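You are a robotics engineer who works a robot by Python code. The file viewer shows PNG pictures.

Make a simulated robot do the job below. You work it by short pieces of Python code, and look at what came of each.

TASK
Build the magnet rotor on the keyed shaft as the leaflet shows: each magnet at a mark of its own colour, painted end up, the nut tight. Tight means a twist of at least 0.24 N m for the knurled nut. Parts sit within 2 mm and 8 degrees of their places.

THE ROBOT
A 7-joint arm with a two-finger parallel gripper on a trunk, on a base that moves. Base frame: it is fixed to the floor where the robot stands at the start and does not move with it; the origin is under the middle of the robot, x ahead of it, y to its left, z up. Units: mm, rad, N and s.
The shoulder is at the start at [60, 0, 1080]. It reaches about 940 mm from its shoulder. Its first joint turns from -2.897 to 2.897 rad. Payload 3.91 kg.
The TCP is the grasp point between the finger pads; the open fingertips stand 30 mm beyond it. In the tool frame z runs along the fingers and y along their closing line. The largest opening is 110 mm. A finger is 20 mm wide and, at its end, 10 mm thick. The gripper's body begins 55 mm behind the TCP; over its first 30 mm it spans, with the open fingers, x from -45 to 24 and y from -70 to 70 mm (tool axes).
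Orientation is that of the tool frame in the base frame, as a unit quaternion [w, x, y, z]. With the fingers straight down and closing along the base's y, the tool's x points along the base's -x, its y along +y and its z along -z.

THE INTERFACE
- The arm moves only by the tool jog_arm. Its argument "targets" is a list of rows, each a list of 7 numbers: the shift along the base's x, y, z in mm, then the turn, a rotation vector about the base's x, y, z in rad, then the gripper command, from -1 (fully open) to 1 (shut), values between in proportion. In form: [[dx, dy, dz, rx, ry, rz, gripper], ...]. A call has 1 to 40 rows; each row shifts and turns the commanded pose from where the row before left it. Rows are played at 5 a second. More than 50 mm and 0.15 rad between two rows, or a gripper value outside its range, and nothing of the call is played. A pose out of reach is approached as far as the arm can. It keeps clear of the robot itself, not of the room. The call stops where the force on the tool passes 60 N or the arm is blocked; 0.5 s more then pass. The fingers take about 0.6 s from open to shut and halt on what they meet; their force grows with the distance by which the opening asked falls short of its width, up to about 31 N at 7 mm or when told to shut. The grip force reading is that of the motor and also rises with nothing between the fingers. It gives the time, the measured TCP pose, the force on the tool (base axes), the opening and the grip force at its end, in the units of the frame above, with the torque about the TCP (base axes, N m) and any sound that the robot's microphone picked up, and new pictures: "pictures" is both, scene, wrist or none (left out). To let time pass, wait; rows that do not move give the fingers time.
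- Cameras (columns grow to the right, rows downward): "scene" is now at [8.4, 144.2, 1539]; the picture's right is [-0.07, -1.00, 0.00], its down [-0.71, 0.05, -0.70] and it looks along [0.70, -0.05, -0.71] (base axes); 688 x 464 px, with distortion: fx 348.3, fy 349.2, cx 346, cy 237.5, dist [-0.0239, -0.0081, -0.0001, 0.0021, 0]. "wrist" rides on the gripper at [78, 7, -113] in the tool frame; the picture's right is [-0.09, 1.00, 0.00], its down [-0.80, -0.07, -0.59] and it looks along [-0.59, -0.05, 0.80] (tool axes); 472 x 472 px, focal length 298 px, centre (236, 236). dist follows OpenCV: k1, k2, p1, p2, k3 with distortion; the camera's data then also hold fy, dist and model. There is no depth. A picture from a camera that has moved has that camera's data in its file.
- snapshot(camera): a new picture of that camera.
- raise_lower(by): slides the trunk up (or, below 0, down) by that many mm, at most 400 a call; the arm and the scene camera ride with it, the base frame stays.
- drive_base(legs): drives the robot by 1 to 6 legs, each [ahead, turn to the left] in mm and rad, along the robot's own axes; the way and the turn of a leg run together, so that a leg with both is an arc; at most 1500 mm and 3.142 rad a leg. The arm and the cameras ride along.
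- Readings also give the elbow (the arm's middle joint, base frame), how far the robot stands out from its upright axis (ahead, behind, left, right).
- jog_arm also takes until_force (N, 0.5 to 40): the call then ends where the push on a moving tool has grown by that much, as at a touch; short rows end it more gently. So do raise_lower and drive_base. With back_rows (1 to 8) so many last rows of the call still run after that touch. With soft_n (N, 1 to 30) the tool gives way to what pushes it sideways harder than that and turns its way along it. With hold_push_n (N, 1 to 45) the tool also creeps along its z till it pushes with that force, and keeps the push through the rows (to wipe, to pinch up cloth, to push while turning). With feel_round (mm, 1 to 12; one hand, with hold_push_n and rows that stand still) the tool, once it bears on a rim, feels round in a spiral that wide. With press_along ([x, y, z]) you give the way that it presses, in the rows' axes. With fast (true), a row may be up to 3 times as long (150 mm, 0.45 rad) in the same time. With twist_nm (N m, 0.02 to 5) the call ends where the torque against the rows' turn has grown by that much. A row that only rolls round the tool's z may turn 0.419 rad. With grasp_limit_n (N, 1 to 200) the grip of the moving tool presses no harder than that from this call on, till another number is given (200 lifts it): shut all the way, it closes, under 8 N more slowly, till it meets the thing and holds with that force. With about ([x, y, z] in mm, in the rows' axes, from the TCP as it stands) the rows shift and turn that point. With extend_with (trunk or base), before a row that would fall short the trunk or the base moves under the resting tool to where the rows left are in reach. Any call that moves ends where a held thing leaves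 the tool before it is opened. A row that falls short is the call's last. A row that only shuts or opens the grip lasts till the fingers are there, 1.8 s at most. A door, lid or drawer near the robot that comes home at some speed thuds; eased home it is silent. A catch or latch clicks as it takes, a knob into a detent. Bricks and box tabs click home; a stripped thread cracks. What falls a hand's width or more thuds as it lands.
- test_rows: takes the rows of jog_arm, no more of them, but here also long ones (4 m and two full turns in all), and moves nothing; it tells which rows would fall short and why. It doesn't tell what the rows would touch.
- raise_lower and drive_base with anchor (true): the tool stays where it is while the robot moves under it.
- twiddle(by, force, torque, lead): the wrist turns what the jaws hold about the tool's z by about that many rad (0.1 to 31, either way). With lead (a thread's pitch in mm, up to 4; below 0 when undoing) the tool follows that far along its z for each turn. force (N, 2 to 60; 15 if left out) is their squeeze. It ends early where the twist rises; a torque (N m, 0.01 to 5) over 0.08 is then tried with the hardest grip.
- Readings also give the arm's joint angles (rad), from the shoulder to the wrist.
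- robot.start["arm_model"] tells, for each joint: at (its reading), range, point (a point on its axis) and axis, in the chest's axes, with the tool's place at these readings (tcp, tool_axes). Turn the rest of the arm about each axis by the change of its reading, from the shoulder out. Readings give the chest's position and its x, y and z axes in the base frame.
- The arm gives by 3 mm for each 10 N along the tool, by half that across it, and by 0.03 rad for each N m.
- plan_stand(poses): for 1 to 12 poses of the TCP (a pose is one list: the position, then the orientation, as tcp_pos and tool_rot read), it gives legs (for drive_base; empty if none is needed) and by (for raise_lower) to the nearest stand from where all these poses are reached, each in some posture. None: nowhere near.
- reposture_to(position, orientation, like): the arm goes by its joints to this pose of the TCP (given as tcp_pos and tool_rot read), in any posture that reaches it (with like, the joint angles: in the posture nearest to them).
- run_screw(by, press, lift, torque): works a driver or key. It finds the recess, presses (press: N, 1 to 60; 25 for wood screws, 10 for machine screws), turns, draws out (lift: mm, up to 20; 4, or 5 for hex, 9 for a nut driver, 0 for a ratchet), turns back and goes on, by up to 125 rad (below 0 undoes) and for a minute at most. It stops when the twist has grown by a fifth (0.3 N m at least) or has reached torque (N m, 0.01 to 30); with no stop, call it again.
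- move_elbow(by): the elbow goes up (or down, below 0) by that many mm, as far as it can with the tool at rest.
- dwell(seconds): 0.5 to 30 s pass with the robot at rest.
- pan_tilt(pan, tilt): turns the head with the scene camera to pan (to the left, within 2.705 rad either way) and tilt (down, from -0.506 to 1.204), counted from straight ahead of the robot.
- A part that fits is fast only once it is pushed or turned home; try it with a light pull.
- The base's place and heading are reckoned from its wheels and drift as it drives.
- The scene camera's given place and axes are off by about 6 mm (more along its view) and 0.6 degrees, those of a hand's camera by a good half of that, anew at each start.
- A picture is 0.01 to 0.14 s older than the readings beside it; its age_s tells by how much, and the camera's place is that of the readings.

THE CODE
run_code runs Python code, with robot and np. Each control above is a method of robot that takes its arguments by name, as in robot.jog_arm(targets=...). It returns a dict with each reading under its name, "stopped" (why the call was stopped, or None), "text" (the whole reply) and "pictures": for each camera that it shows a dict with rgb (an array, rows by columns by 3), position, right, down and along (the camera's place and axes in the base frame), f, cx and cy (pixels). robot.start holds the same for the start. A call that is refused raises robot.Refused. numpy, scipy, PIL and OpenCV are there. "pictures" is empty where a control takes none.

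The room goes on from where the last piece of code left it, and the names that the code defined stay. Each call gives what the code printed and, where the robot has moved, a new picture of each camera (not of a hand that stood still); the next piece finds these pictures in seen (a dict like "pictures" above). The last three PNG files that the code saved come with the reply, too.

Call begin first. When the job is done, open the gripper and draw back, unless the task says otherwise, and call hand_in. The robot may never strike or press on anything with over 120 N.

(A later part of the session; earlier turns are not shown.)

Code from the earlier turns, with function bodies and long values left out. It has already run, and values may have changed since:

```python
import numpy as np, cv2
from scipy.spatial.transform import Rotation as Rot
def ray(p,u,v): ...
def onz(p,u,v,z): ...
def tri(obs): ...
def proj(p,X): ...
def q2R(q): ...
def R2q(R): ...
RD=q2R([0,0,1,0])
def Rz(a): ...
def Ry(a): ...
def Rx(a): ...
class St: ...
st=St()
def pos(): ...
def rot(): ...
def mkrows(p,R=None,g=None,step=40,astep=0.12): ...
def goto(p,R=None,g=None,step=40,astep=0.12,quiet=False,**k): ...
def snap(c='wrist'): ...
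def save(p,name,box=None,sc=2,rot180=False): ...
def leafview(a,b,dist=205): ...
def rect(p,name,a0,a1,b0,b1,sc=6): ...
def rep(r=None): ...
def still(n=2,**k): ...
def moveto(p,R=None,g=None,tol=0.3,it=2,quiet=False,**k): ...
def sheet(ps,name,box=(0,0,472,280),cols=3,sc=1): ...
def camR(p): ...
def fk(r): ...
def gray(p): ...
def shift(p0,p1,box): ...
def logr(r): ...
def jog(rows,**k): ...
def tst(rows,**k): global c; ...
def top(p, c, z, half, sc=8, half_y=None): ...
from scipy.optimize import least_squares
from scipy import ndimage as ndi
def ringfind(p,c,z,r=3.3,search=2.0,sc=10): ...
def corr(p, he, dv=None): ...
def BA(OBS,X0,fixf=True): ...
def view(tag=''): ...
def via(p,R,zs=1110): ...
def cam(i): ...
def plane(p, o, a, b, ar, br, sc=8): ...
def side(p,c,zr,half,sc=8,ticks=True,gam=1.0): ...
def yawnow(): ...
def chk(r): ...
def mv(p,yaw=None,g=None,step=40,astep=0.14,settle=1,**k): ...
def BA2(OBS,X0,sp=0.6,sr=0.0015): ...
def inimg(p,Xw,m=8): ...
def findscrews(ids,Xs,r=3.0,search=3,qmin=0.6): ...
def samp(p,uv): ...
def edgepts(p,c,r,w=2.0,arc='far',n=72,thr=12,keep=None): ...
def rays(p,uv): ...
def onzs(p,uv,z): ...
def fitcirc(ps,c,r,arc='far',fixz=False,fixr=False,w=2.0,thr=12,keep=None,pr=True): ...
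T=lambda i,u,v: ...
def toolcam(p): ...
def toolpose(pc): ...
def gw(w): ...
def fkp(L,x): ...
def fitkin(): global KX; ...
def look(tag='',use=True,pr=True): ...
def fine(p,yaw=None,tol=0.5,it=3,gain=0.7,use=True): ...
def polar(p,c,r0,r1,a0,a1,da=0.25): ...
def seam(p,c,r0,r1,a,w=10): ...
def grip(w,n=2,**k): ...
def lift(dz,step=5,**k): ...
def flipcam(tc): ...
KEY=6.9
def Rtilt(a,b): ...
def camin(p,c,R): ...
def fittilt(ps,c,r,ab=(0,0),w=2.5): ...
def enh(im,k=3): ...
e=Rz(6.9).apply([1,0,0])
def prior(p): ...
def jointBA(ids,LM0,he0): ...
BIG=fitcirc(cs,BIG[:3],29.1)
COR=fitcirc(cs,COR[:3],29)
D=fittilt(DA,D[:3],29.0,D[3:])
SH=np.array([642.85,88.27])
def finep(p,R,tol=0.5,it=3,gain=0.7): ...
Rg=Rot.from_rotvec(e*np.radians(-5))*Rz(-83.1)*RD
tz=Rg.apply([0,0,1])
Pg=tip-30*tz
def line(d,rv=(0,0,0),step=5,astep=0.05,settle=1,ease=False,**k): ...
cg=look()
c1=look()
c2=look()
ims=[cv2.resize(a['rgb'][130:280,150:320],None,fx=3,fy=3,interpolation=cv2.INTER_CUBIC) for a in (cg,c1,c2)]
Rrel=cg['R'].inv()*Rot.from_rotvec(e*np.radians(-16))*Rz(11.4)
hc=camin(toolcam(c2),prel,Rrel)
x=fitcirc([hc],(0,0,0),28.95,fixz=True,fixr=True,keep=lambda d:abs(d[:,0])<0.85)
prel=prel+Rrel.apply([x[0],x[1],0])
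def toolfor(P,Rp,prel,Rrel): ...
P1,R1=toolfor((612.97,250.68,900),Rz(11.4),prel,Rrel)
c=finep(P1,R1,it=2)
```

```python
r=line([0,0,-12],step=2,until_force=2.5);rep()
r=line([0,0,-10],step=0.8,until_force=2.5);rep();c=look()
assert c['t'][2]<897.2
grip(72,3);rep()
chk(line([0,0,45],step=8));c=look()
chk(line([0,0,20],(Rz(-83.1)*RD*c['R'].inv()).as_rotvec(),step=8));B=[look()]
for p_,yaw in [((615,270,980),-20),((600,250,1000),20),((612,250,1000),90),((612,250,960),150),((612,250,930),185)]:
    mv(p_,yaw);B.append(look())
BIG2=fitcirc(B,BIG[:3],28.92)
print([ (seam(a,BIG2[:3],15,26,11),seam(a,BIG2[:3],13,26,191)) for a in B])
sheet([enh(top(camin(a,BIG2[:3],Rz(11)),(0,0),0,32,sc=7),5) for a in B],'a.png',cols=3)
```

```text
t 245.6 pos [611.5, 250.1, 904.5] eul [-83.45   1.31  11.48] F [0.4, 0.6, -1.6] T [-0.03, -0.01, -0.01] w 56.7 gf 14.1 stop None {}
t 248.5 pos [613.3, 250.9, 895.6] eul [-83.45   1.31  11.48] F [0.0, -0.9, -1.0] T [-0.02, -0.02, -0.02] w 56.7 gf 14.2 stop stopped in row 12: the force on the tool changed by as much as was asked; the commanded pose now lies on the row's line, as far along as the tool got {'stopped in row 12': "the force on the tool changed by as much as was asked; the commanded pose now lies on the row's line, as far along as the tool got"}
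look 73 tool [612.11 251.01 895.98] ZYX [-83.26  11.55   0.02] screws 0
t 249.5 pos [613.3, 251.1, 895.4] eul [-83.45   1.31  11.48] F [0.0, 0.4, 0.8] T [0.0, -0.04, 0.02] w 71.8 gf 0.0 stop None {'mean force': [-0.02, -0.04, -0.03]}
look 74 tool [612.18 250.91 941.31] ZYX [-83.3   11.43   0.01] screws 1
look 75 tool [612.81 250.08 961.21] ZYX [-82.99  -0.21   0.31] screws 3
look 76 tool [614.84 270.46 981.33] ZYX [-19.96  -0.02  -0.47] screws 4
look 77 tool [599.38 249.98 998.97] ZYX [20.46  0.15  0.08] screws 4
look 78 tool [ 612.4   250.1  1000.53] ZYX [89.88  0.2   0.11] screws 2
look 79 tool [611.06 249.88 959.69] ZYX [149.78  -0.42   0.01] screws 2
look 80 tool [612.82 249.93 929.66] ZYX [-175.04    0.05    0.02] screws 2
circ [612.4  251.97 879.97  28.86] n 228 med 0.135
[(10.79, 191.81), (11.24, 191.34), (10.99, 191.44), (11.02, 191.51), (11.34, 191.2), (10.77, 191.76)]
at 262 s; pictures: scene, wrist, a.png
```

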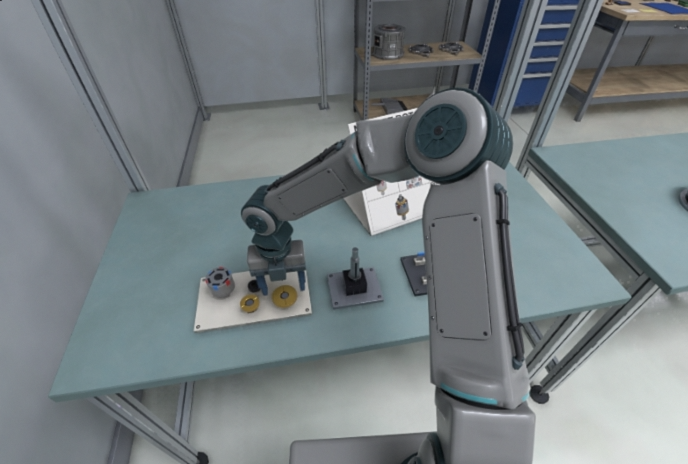

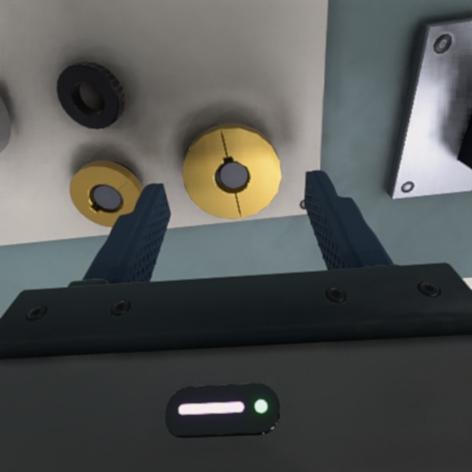

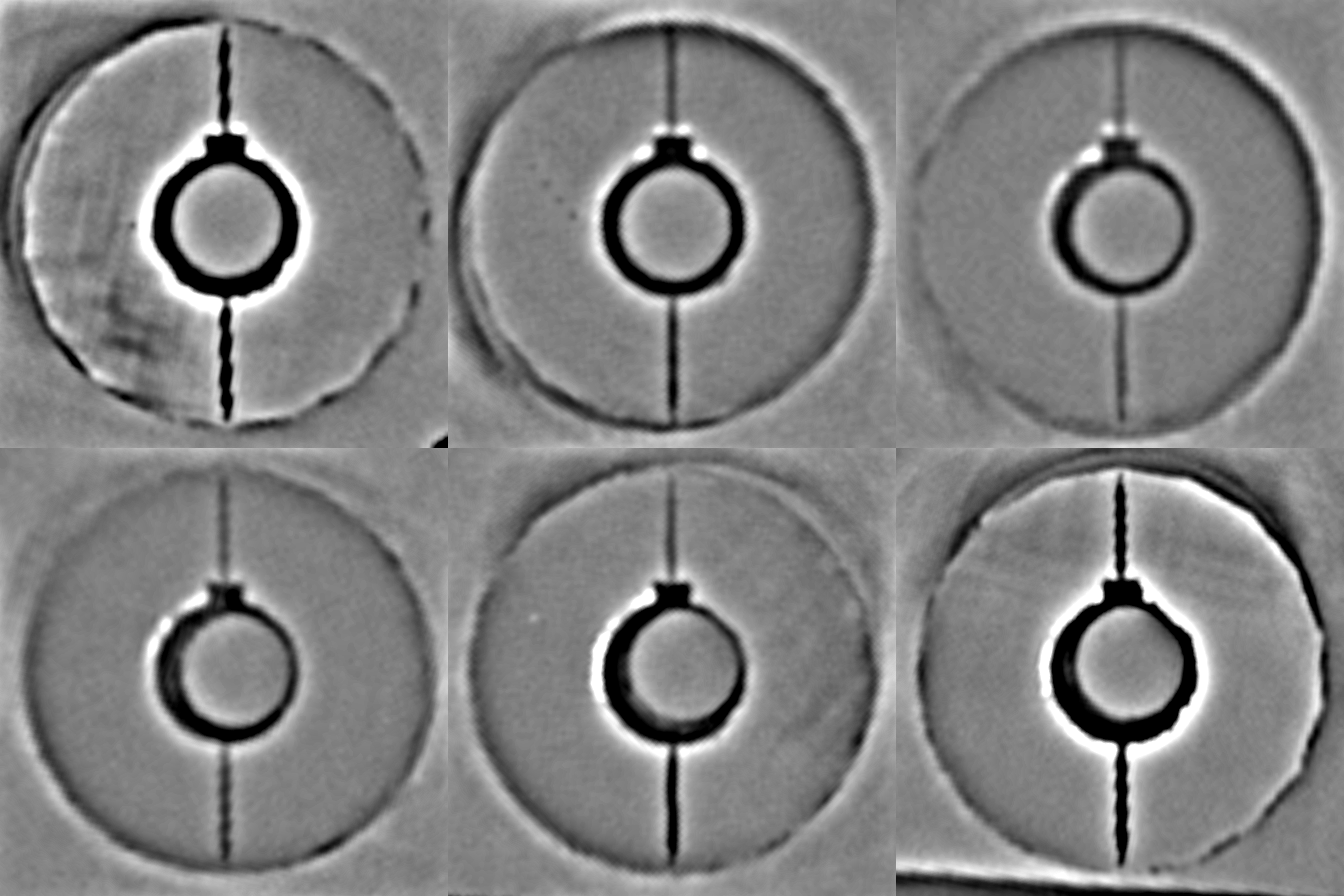

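```python
def down(P,yaw,h1=12,it=2):
    P=np.array(P,float);R=Rz(yaw)*RD
    c=finep(P+[0,0,h1],R,it=it)
    r=line(P-c['t'],step=3,until_force=3);chk(r)
    return finep(P,R,it=2)
def turn(da,astep=0.06,d=(0,0,0),step=8,**k):
    return line(d,(0,0,np.radians(da)),step=step,astep=astep,ease=True,**k)
yawnow();mv((BIG2[0],BIG2[1],912),191.3,step=10)
c=down((BIG2[0],BIG2[1],897),191.3,h1=15)
grip(62,2);r=jog([[0]*6+[1]]*6,grasp_limit_n=18);rep();cg=look()
chk(line([0,0,20],step=2.5,ease=True));rep();c1=look()
chk(turn(KEY-191.3,astep=0.08));rep();c2=look()
zt=cg['t'][2]-880
for a in (cg,c1,c2):
    hc=flipcam(toolcam(a));x=fitcirc([hc],(0,0,-zt),28.92,fixz=True,fixr=True,keep=lambda d:abs(d[:,1])<0.85);print(seam(hc,x[:3],15,26,180),seam(hc,x[:3],13,26,0))
ims=[cv2.resize(a['rgb'][130:280,150:320],None,fx=3,fy=3,interpolation=cv2.INTER_CUBIC) for a in (cg,c1,c2)]
sheet([(255*(i/255.)**.6).astype(np.uint8) for i in ims],'a.png',cols=3);print(st.r['elbow'],st.r['joint angles'])
```

```text
fine 83 tool [612.68 250.89 912.84] err [ 0.28 -1.08  0.84] ZYX [-168.98    0.16   -0.47] its 2
fine 86 tool [612.23 251.86 898.5 ] err [-0.17 -0.12  1.5 ] ZYX [-168.41    0.04    0.05] its 2
t 268.9 pos [613.6, 253.4, 899.1] eul [-168.86   -0.01   -0.11] F [-0.3, -0.4, -0.1] T [0.0, 0.01, -0.02] w 55.6 gf 18.2 stop None {'mean force': [0.06, -0.11, -0.02]}
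look 87 tool [612.84 252.19 898.08] ZYX [-168.85   -0.05    0.05] screws 1
t 271.4 pos [612.8, 251.9, 918.3] eul [-168.86   -0.01   -0.11] F [0.1, -0.8, -1.3] T [0.01, 0.02, 0.02] w 55.6 gf 18.5 stop None {}
look 88 tool [612.87 252.03 917.57] ZYX [-168.86    0.01    0.09] screws 1
t 280.8 pos [613.1, 251.9, 919.3] eul [6.88 0.36 0.21] F [0.9, -0.4, -1.5] T [0.0, 0.0, 0.02] w 55.6 gf 18.5 stop None {}
look 89 tool [612.45 251.94 918.86] ZYX [6.83 0.31 0.31] screws 3
circ [  0.14  -0.26 -18.08  28.92] n 25 med 0.128
178.94 0.96
circ [  0.08   0.06 -18.08  28.92] n 25 med 0.079
179.95 0.03
circ [  0.06   0.11 -18.08  28.92] n 25 med 0.063
180.01 0.16
[420.4, 102.7, 1372.7] [-0.389, 0.611, 0.192, 1.878, -0.168, 0.67, 0.559]
at 281 s; pictures: scene, wrist, a.png
```

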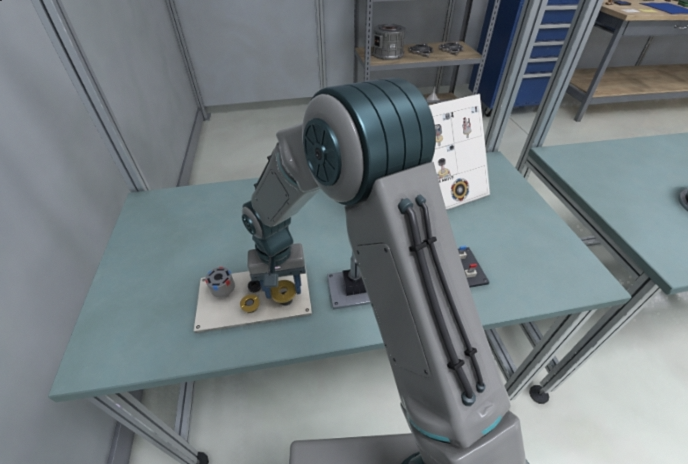

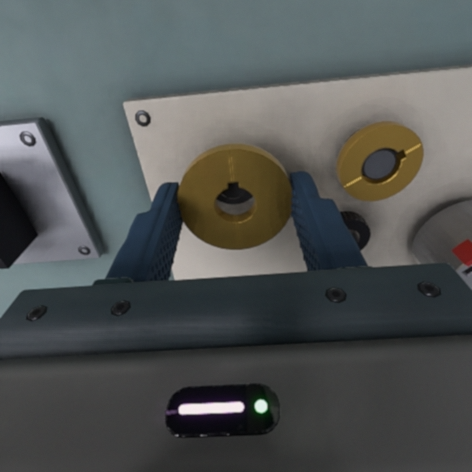

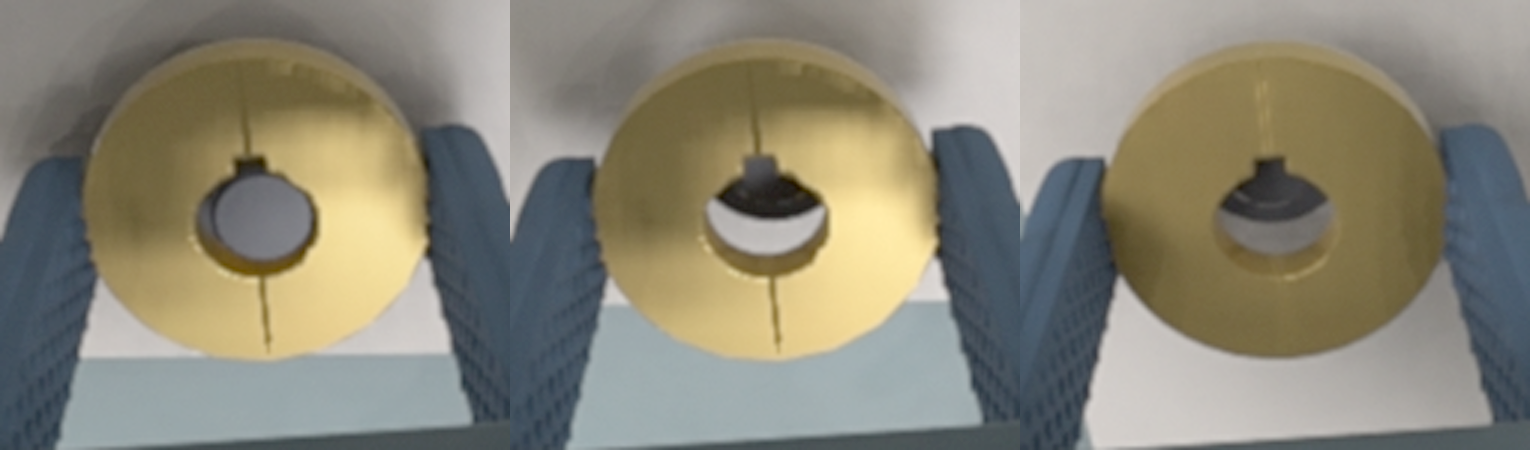

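```python
def inhand(a,r,zt,th,x0=(0,0),pr=True,ky=0.85):
    # fits centre x,y, and tilt about the closing line, from the far top edge and the near bottom edge
    hc=flipcam(toolcam(a));x=np.array([x0[0],x0[1],-zt,0.])
    for it in range(3):
        fr=lambda y:camin(hc,y[:3],Rot.from_rotvec([0,y[3],0]))
        c_=fr(x);w=2 if it==0 else 1
        E1=edgepts(c_,(0,0,0),r,w,'far',n=120,keep=lambda d:abs(d[:,1])<ky,thr=6);E2=edgepts(c_,(0,0,-th),r,w,'near',n=120,keep=lambda d:abs(d[:,1])<0.75,thr=6)
        def res(y):
            c_=fr(y);return np.r_[np.linalg.norm(onzs(c_,E1,0)[:,:2],axis=1)-r,np.linalg.norm(onzs(c_,E2,-th)[:,:2],axis=1)-r,(y[2]+zt)*2]
        s=least_squares(res,x,loss='cauchy',f_scale=.15,x_scale=[1,1,1,.03]);x=s.x
    if pr:print('inhand',x[:3],'tilt',round(np.degrees(x[3]),2),'med',round(np.median(abs(s.fun)),3),len(E1),len(E2))
    return x
for a in (cg,c1,c2): inhand(a,28.92,zt,8)
chk(line([0,0,60],step=7,ease=True));inhand(look(),28.92,zt,8)
chk(line([0,0,55],step=7,ease=True));c=look();inhand(c,28.92,zt,8);rep()
```

```text
inhand [ -0.01  -0.07 -18.08] tilt -0.58 med 0.077 39 33
inhand [  0.01   0.11 -18.09] tilt -0.53 med 0.113 39 33
inhand [  0.39   0.09 -18.09] tilt 0.78 med 0.055 39 33
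look 90 tool [612.42 251.64 977.68] ZYX [6.9  0.29 0.24] screws 4
inhand [  0.46   0.05 -19.12] tilt -1.31 med 0.074 39 33
look 91 tool [ 611.95  251.5  1032.9 ] ZYX [6.87 0.23 0.31] screws 3
inhand [  0.31   0.05 -18.1 ] tilt 0.47 med 0.038 39 33
t 286.0 pos [611.3, 251.6, 1032.0] eul [6.77 0.13 0.34] F [-0.8, 0.4, -1.2] T [-0.01, 0.0, -0.02] w 55.6 gf 18.0 stop None {}
at 286 s; pictures: scene, wrist
```

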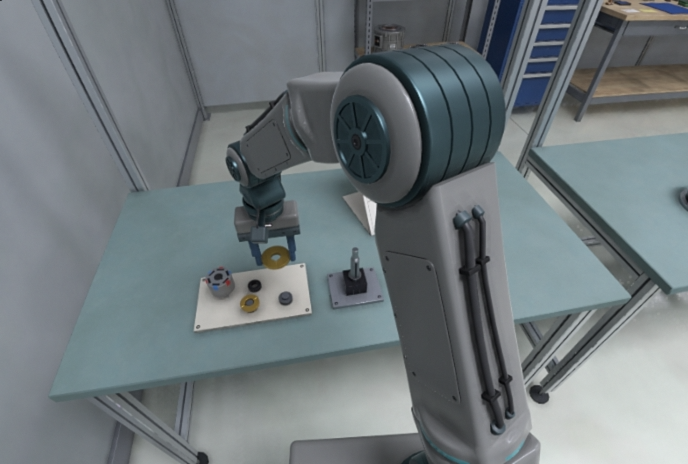

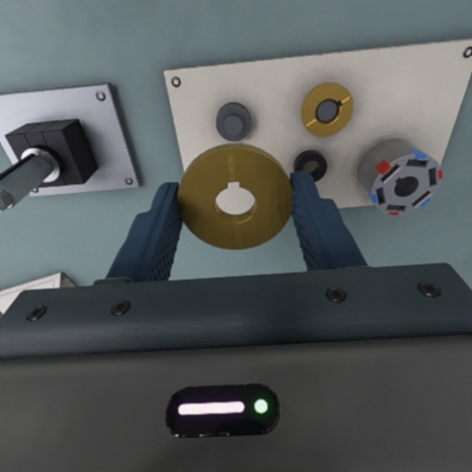

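```python
RK=Rz(KEY)*RD
tgt=SH-Rz(KEY).apply([0.25,0.07,0])[:2]
chk(line(np.r_[tgt,1033]-c['t'],step=8,ease=True));c=finep(np.r_[tgt,1030],RK,it=2);inhand(c,28.92,zt,8)
chk(line([0,0,-34],step=3,until_force=3));c=finep(np.r_[tgt,996],RK,it=3,tol=0.4);rep()
save(c,'a.png',box=(106,70,366,290),sc=4)
```

```text
fine 94 tool [ 643.01   87.76 1030.16] err [ 0.4  -0.41  0.16] ZYX [ 6.8  -0.23  0.14] its 2
inhand [ -0.    0.1 -18.1] tilt -0.33 med 0.048 39 33
fine 98 tool [642.48  88.26 996.46] err [-0.13  0.09  0.46] ZYX [ 7.27 -0.22  0.02] its 3
t 296.8 pos [642.1, 87.6, 996.7] eul [ 7.34 -0.22  0.13] F [0.0, -1.3, -1.5] T [0.01, -0.01, 0.02] w 55.6 gf 17.9 stop None {}
at 297 s; pictures: scene, wrist, a.png
```

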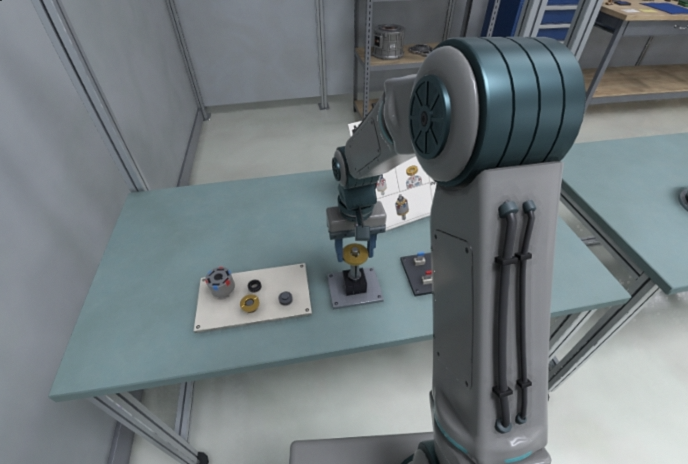

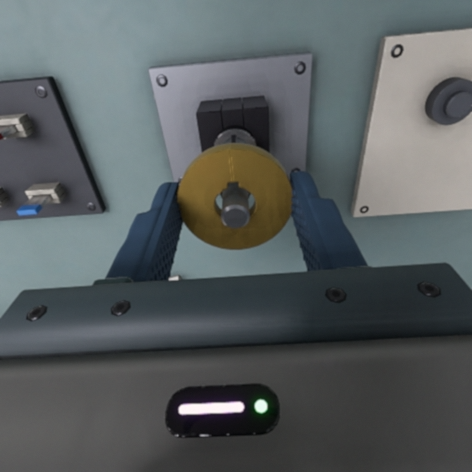

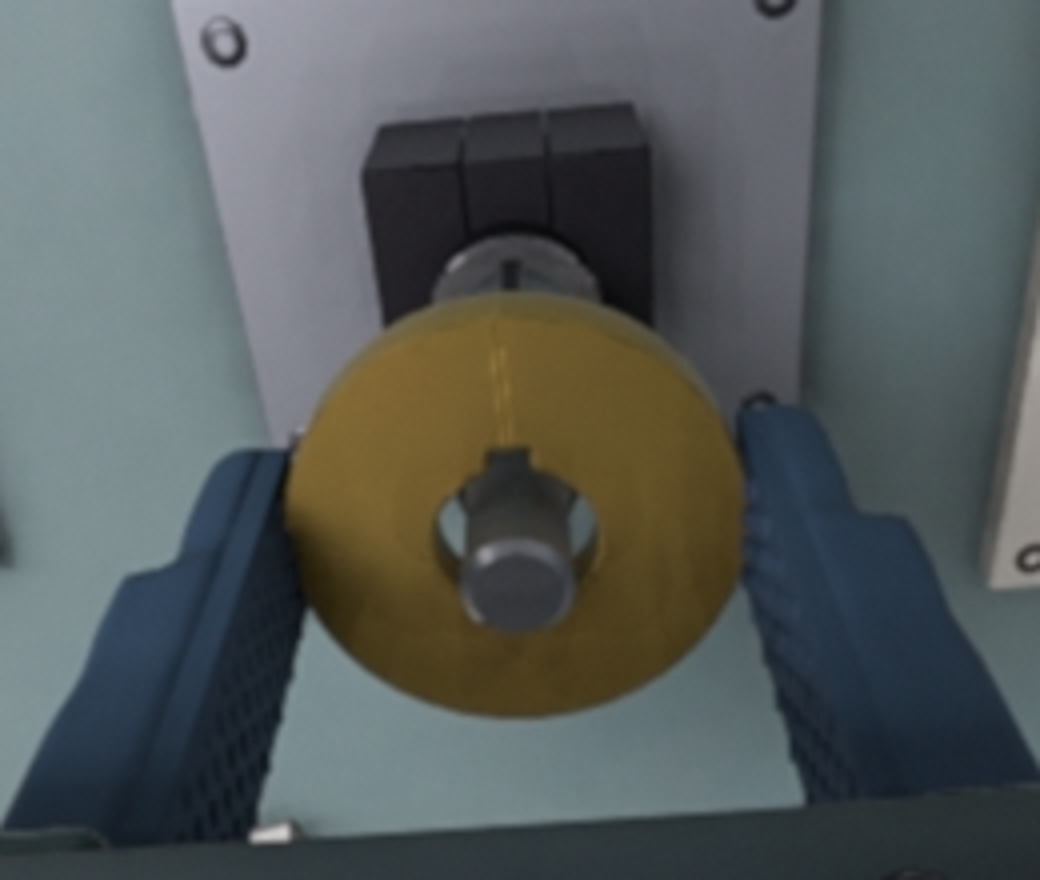

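```python
r=line([0,0,-24],(0,0,np.radians(-0.25)),step=1,until_force=4);rep();c=look()
save(c,'a.png',box=(106,70,366,290),sc=4)
```

```text
t 302.0 pos [642.2, 87.6, 973.0] eul [ 6.77 -0.22  0.13] F [0.8, 0.1, -2.3] T [-0.02, -0.05, -0.03] w 55.6 gf 18.1 stop None {}
look 99 tool [641.64  88.15 972.94] ZYX [ 6.79 -0.18  0.04] screws 4
at 302 s; pictures: scene, wrist, a.png
```

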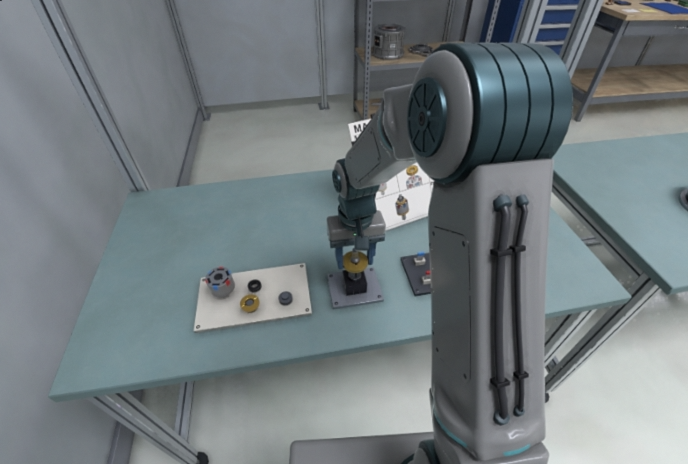

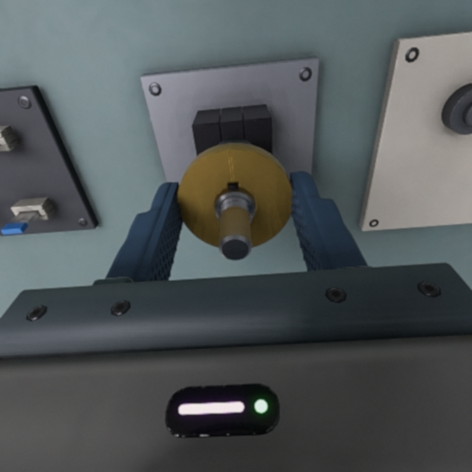

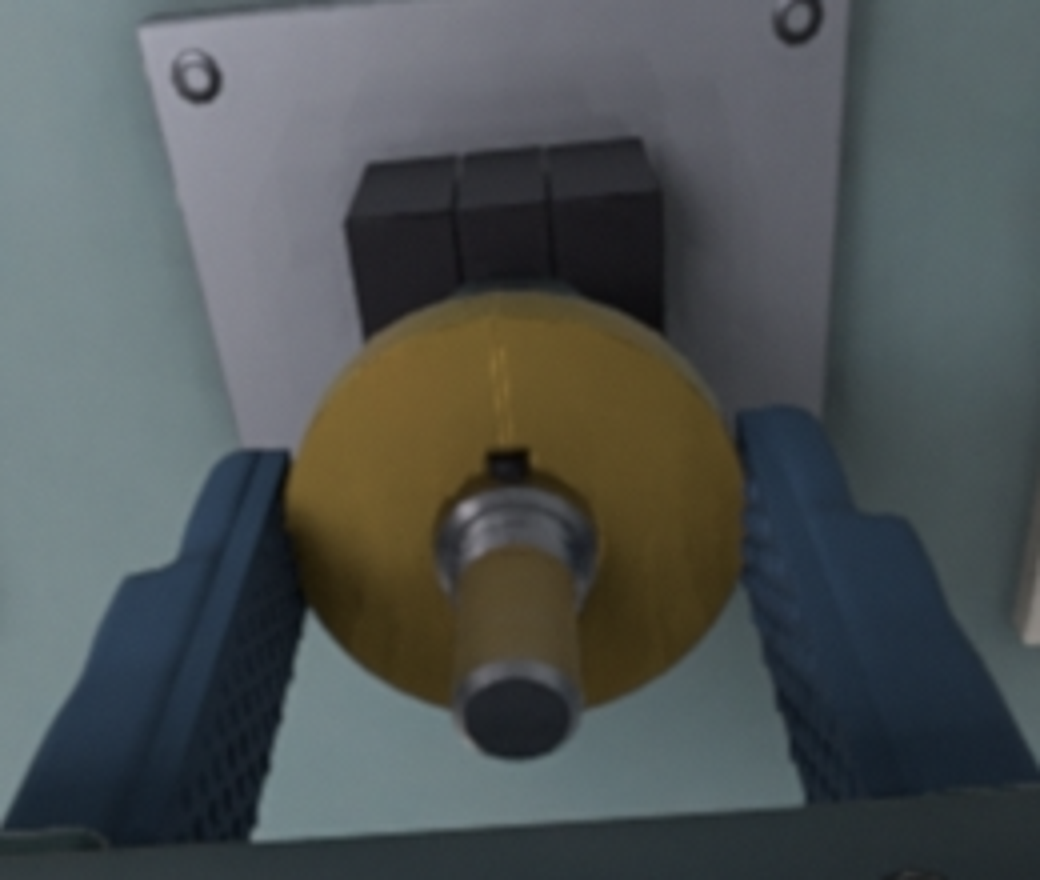

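```python
r=line([0.5,0,-28],step=2,until_force=4);rep();c=look();chk(r)
r=line([0,0,938-c['t'][2]],step=1,until_force=3);rep();c=look()
grip(60,3);rep();grip(80,2)
chk(line([0,0,95],step=12,ease=True));B=[look()]
for yaw in (60,-50):
    mv((*SH,1030),yaw);B.append(look())
x=fitcirc(B,(*SH,912.5),28.92,keep=None)
sheet(B,'a.png',box=(106,40,366,260),cols=3,sc=2)
```

```text
t 305.4 pos [642.6, 87.6, 944.1] eul [ 6.77 -0.11  0.12] F [0.0, -0.1, -1.3] T [-0.03, 0.01, 0.0] w 55.6 gf 17.9 stop None {}
look 100 tool [642.3   87.43 943.8 ] ZYX [ 6.79 -0.08  0.13] screws 4
t 307.0 pos [643.1, 88.0, 938.6] eul [ 6.77 -0.11  0.12] F [-1.1, -0.3, -1.5] T [-0.04, -0.02, 0.0] w 55.6 gf 18.1 stop None {}
look 101 tool [642.36  87.7  938.81] ZYX [ 6.8  -0.16  0.06] screws 4
t 308.4 pos [641.7, 89.0, 939.2] eul [ 6.77 -0.11  0.12] F [-0.2, -0.5, -0.2] T [0.02, -0.02, -0.02] w 59.7 gf 0.0 stop None {'mean force': [-0.06, 0.03, -0.52]}
look 102 tool [ 641.61   87.39 1033.64] ZYX [ 6.79 -0.12  0.05] screws 6
look 103 tool [ 642.69   88.86 1029.22] ZYX [60.33 -0.1   0.03] screws 5
look 104 tool [ 642.67   87.63 1029.49] ZYX [-50.25  -0.09  -0.16] screws 4
circ [642.29  87.88 912.77  28.94] n 100 med 0.145
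at 317 s; pictures: scene, wrist, a.png
```

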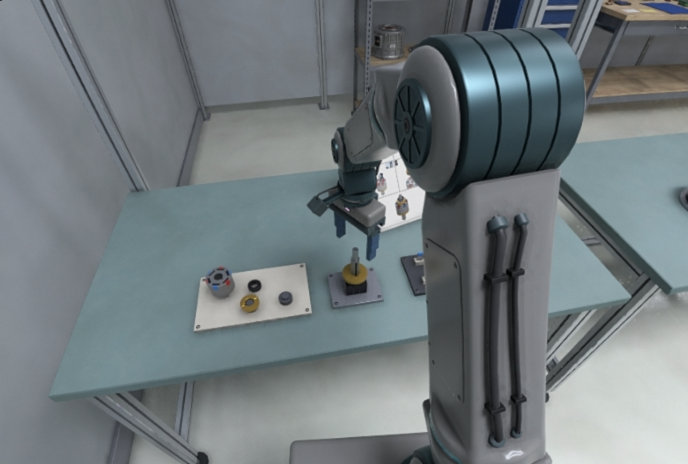

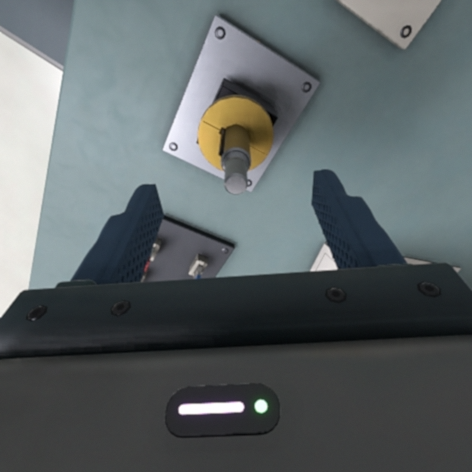

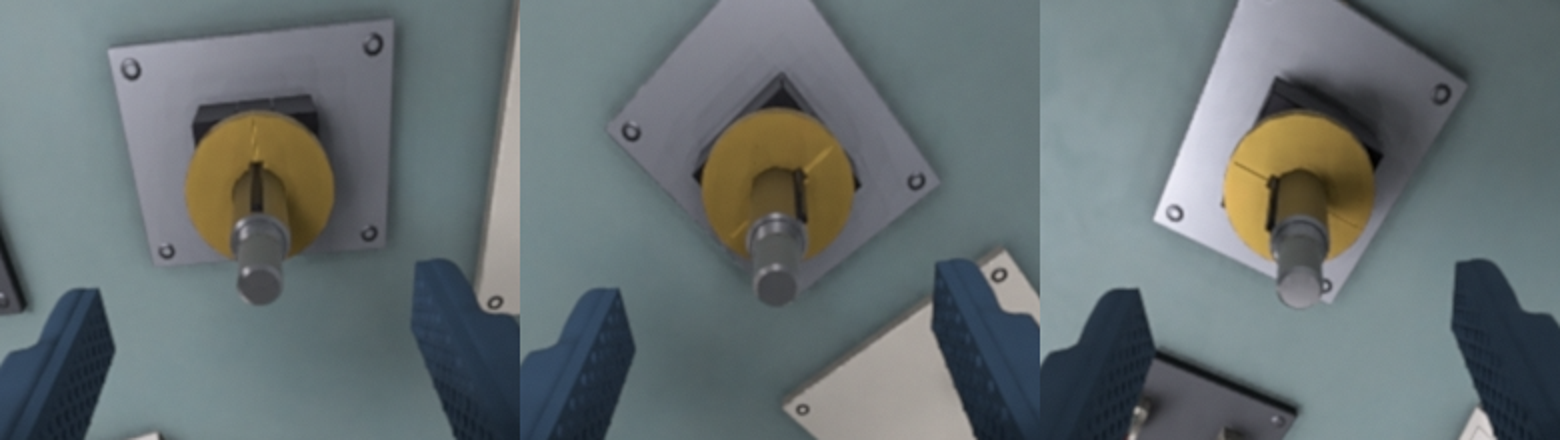

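```python
def edgesearch(p,P,Nn,w=1.2,thr=8,sign=None):
    t=np.arange(-w,w+.01,0.1);Q=P[:,None,:]+Nn[:,None,:]*t[None,:,None]
    uv=proj(p,Q.reshape(-1,3)).reshape(len(P),len(t),2)
    I=ndi.gaussian_filter1d(samp(p,uv),2.5,axis=1,order=1,mode='nearest')*10
    G=np.linalg.norm(I,axis=2) if sign is None else sign*I.sum(2)/1.73
    ok=np.zeros(len(P),bool);out=np.zeros((len(P),2))
    for k in range(len(P)):
        j=G[k].argmax()
        if 1<j<len(t)-2 and G[k,j]>thr and 3<uv[k,j,0]<468 and 3<uv[k,j,1]<266:
            a,b,c_=G[k,j-1:j+2];f=0.5*(a-c_)/(a-2*b+c_);out[k]=uv[k,j]+f*(uv[k,j+1]-uv[k,j-1])/2;ok[k]=True
    return out,ok
SLOT=np.array([18.3,25.0,9.0])
def fitcore(ps,x0,slots=range(6),free_shape=False,fixz=False,pr=True,w0=1.6):
    x=np.r_[x0,SLOT].astype(float)
    items=[]
    for k in slots:
        for t in np.linspace(-7,7,8): items+=[(k,0,t),(k,1,t)]
        for t in np.linspace(-1.8,1.8,4): items+=[(k,2,t),(k,3,t)]
    K=np.array([i[0] for i in items]);Ty=np.array([i[1] for i in items]);Tt=np.array([i[2] for i in items])
    def model(y):
        a=np.radians(y[3]+60*K);u=np.stack([np.cos(a),np.sin(a),0*a],1);v=np.stack([-np.sin(a),np.cos(a),0*a],1);rm=(y[4]+y[5])/2
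        r=np.choose(Ty,[y[4]+0*Tt,y[5]+0*Tt,rm+Tt,rm+Tt]);s_=np.choose(Ty,[Tt,Tt,y[6]+0*Tt,-y[6]+0*Tt])
        return y[:3]+u*r[:,None]+v*s_[:,None],np.where((Ty<2)[:,None],u,v)*np.choose(Ty,[-1,1,1,-1])[:,None]
    for it in range(3):
        P,Nn=model(x);E=[(p,)+edgesearch(p,P,Nn,w0 if it==0 else 1.0,sign=1) for p in ps]
        def res(y):
            P,Nn=model(y)
            return np.concatenate([((onzs(p,uv[ok],y[2])-P[ok])*Nn[ok]).sum(1) for p,uv,ok in E]+[(y[4:]-SLOT)*(0.01 if free_shape else 100),[(y[2]-x0[2])*(100 if fixz else .01)]])
        s=least_squares(res,x,loss='cauchy',f_scale=.12);x=s.x
    if pr:print('core',x,'n',len(s.fun),'med',round(np.median(abs(s.fun)),3))
    return x
mv((640,250,1040),20);mv((660,400,1010),56.7);B=[look()]
mv((COR[0],COR[1],970),56.7);B.append(look())
CO=fitcore([cam(i) for i in (21,22,24,28,29)]+B,[*COR[:3],-123.3],free_shape=True)
for b in B: fitcore([b],CO[:4],fixz=True,free_shape=True)
save(top(camin(B[1],CO[:3],Rz(CO[3])),(0,0),0,35,sc=12),'a.png',sc=1)
```

```text
look 105 tool [ 659.45  398.77 1010.8 ] ZYX [56.81  0.4   0.17] screws 2
look 106 tool [649.72 405.89 969.39] ZYX [56.8  -0.33 -0.04] screws 2
core [ 649.83  401.59  912.1  -123.11   18.62   24.4     8.81] n 1012 med 0.144
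core [ 649.75  401.55  912.1  -123.01   18.63   24.39    8.82] n 148 med 0.132
core [ 649.78  401.54  912.1  -123.13   18.64   24.52    8.88] n 148 med 0.126
at 322 s; pictures: scene, wrist, a.png
```

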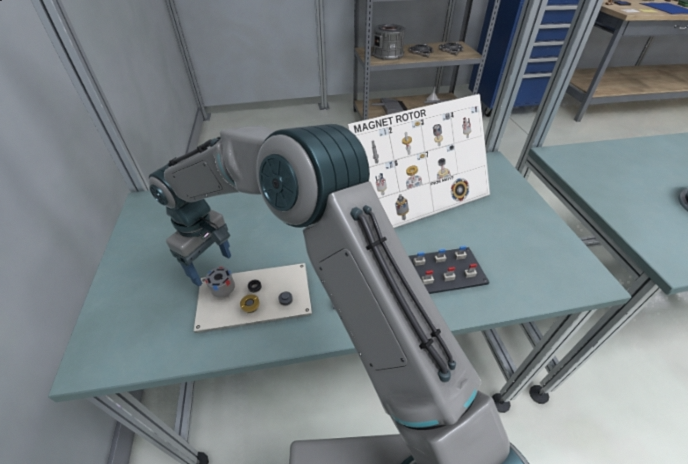

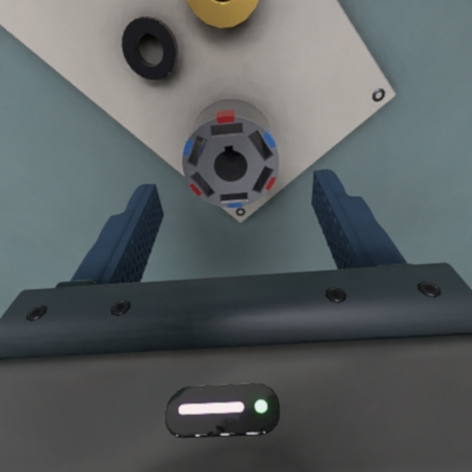

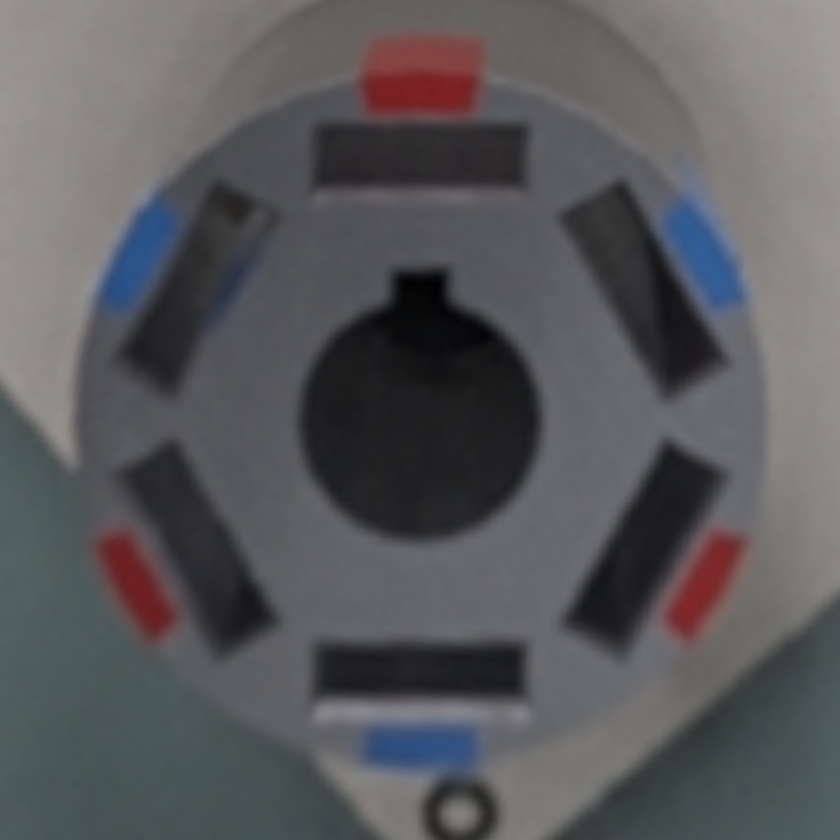

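```python
SLOT=np.array([18.6,24.4,8.82])
c=down((CO[0],CO[1],913),56.9,h1=38)
grip(62,2);r=jog([[0]*6+[1]]*6,grasp_limit_n=28);rep();cg=look()
zt=cg['t'][2]-912.1
chk(line([0,0,6],step=1.5,ease=True,settle=3));rep();c1=look()
chk(line([0,0,30],step=3,ease=True,settle=3));rep();c2=look()
for a in (cg,c1,c2): x=fitcore([flipcam(toolcam(a))],[0,0,-zt,180],fixz=True)
save(c2,'a.png',box=(106,70,366,290),sc=4)
```

```text
fine 109 tool [650.29 401.96 951.37] err [0.46 0.37 0.37] ZYX [56.79  0.49  0.23] its 2
fine 112 tool [650.46 402.22 911.47] err [ 0.63  0.63 -1.53] ZYX [56.79 -0.03  0.21] its 2
t 330.5 pos [651.3, 402.1, 912.9] eul [56.72  0.11  0.2 ] F [0.5, 2.1, 0.7] T [0.0, 0.0, -0.03] w 57.9 gf 31.0 stop None {'mean force': [0.07, 1.38, 0.66]}
look 113 tool [650.45 402.02 911.42] ZYX [56.78 -0.04  0.2 ] screws 1
t 332.6 pos [650.3, 401.9, 918.1] eul [56.72  0.21  0.15] F [-0.1, 0.4, -5.1] T [0.03, 0.0, -0.01] w 57.9 gf 31.5 stop None {'mean force': [0.03, -0.12, -5.51]}
look 114 tool [650.34 402.13 917.28] ZYX [56.79 -0.07  0.16] screws 1
t 335.9 pos [650.7, 400.2, 948.5] eul [56.72  0.21  0.15] F [0.5, 0.3, -6.5] T [-0.01, -0.02, 0.02] w 57.9 gf 31.2 stop None {'mean force': [0.04, -0.03, -5.39]}
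look 115 tool [651.19 401.28 948.45] ZYX [56.8  -0.07  0.21] screws 1
core [ -1.15   0.1    0.68 180.19  18.6   24.4    8.82] n 148 med 0.156
core [ -1.17   0.07   0.68 180.22  18.6   24.4    8.82] n 148 med 0.142
core [ -1.12   0.12   0.68 180.16  18.6   24.4    8.82] n 148 med 0.121
at 336 s; pictures: scene, wrist, a.png
```

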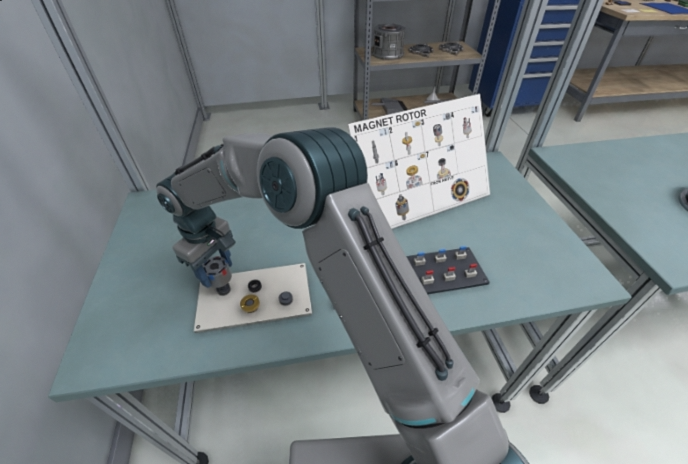

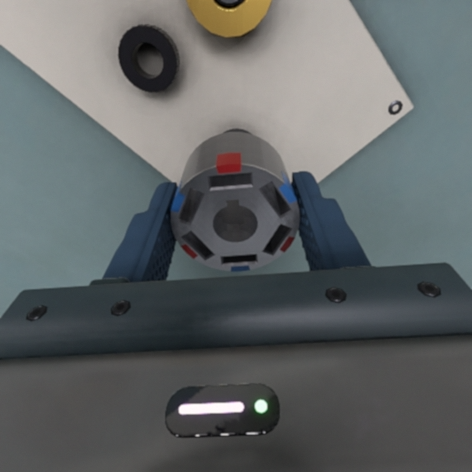

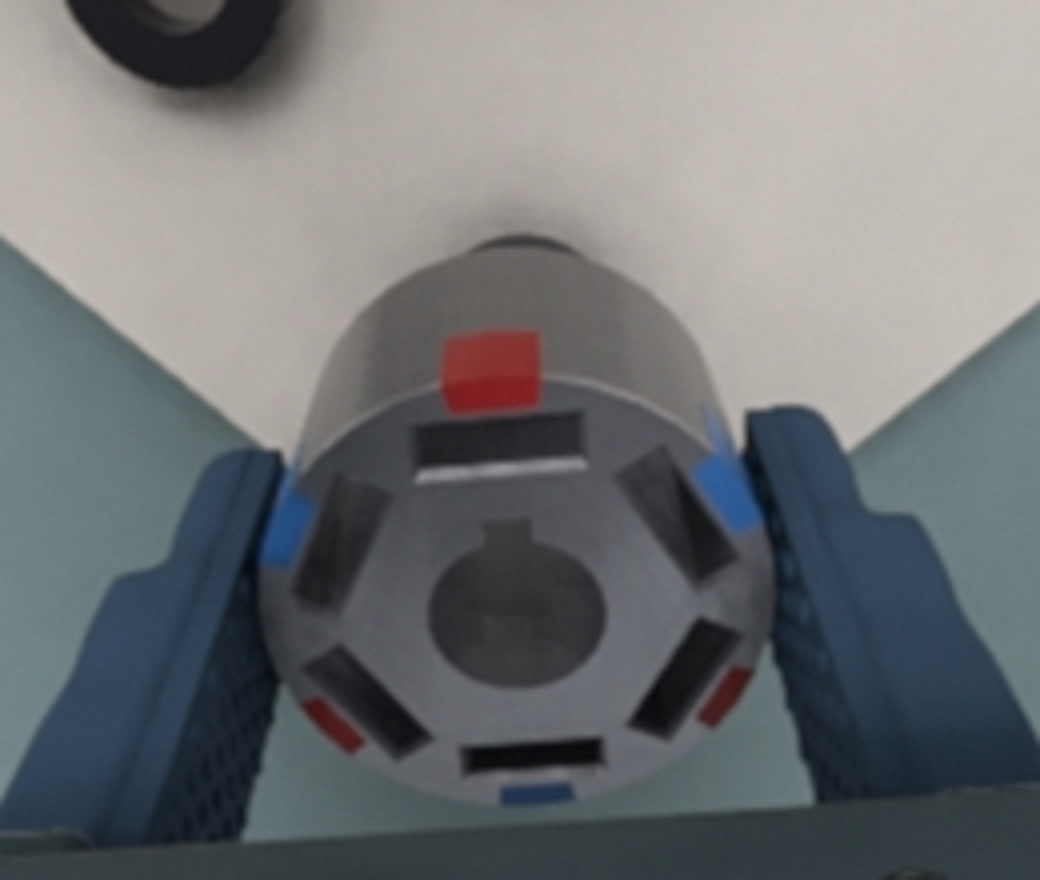

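```python
chk(turn(KEY-0.2-56.8,astep=0.06,d=(0,0,30)));c=look();fitcore([flipcam(toolcam(c))],[-1.1,0,-zt,180],fixz=True)
chk(line([0,0,1045-c['t'][2]],step=7,ease=True));c=look();fitcore([flipcam(toolcam(c))],[-1.1,0,-zt,180],fixz=True)
RK2=Rz(KEY-0.2)*RD
tgt=SH-Rz(KEY).apply([-0.95,0.1,0])[:2]
chk(line(np.r_[tgt,1045]-c['t'],step=10,ease=True));c=finep(np.r_[tgt,1040],RK2,it=2);fitcore([flipcam(toolcam(c))],[-1.1,0,-zt,180],fixz=True)
chk(line([0,0,-31],step=3,until_force=3));c=finep(np.r_[tgt,1009],RK2,it=3,tol=0.4);rep()
save(c,'a.png',box=(106,70,366,290),sc=4)
```

```text
look 116 tool [650.12 401.21 977.73] ZYX [ 6.75 -0.    0.17] screws 1
core [ -1.08   0.09   0.68 180.2   18.6   24.4    8.82] n 148 med 0.128
look 117 tool [ 650.41  402.25 1046.08] ZYX [6.85 0.03 0.13] screws 2
core [ -1.07   0.1    0.68 180.22  18.6   24.4    8.82] n 148 med 0.122
fine 120 tool [ 643.56   88.32 1040.21] err [-0.25  0.04  0.21] ZYX [6.82 0.   0.21] its 2
core [ -1.04   0.1    0.68 180.27  18.6   24.4    8.82] n 148 med 0.117
fine 124 tool [ 644.03   88.2  1009.81] err [ 0.23 -0.08  0.81] ZYX [6.78 0.04 0.15] its 3
t 356.6 pos [644.2, 88.1, 1010.8] eul [6.88 0.12 0.11] F [0.5, -0.6, -4.5] T [0.02, 0.01, 0.0] w 57.9 gf 31.4 stop None {}
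at 357 s; pictures: scene, wrist, a.png
```

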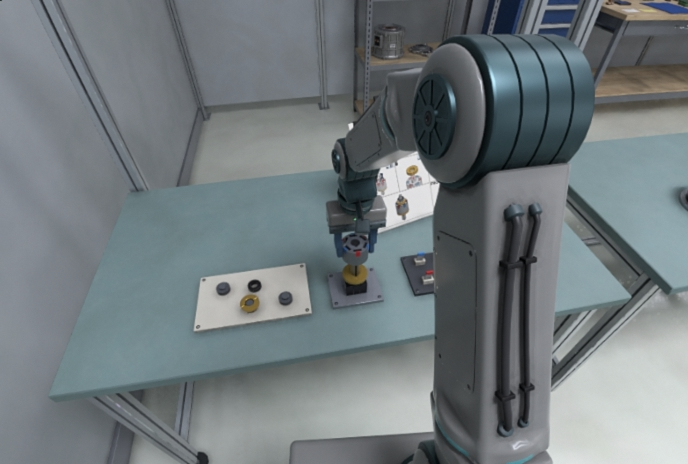

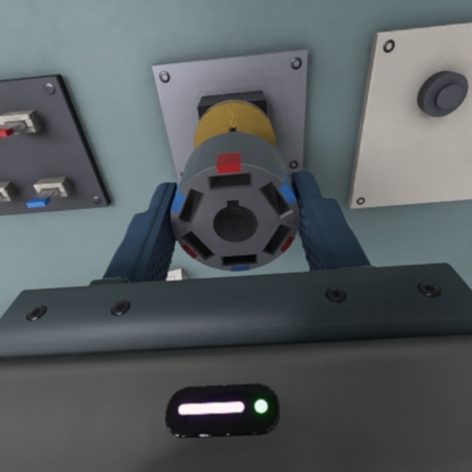

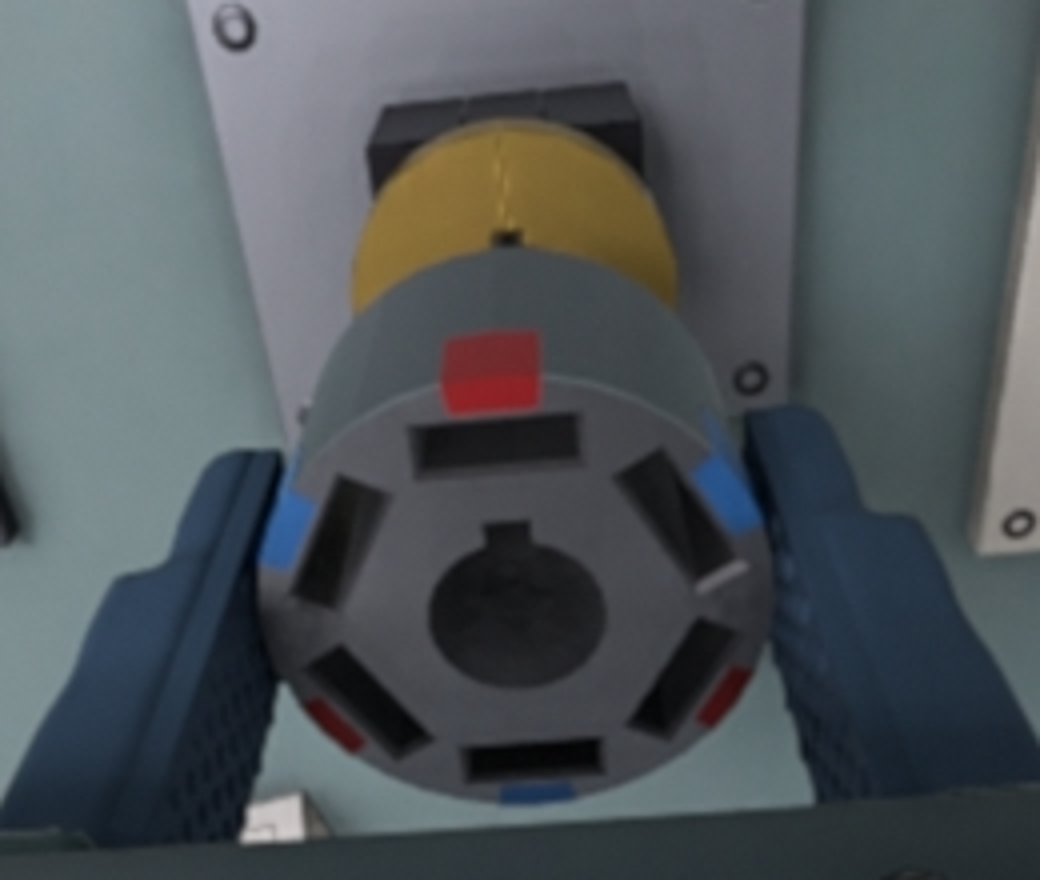

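```python
r=line([-0.2,0,-22],step=1,until_force=4);rep();c=look()
if not r['stopped']:
    r=line([tgt[0]-c['t'][0],tgt[1]-c['t'][1],-29],step=2,until_force=4);rep();c=look()
save(c,'a.png',box=(106,70,366,290),sc=4)
```

```text
t 361.6 pos [644.7, 87.6, 986.4] eul [6.88 0.12 0.11] F [-1.1, 2.0, -5.2] T [0.05, 0.05, 0.0] w 57.9 gf 31.6 stop None {}
look 125 tool [643.98  87.49 987.07] ZYX [6.81 0.11 0.22] screws 4
t 365.4 pos [643.4, 89.1, 959.0] eul [ 6.88  0.11 -0.01] F [-1.0, -2.1, -6.6] T [-0.06, 0.03, -0.03] w 57.9 gf 30.7 stop stopped in row 16: the force on the tool changed by as much as was asked; the commanded pose now lies on the row's line, as far along as the tool got {'stopped in row 16': "the force on the tool changed by as much as was asked; the commanded pose now lies on the row's line, as far along as the tool got"}
look 126 tool [643.64  88.79 958.61] ZYX [6.79 0.07 0.09] screws 4
at 365 s; pictures: scene, wrist, a.png
```

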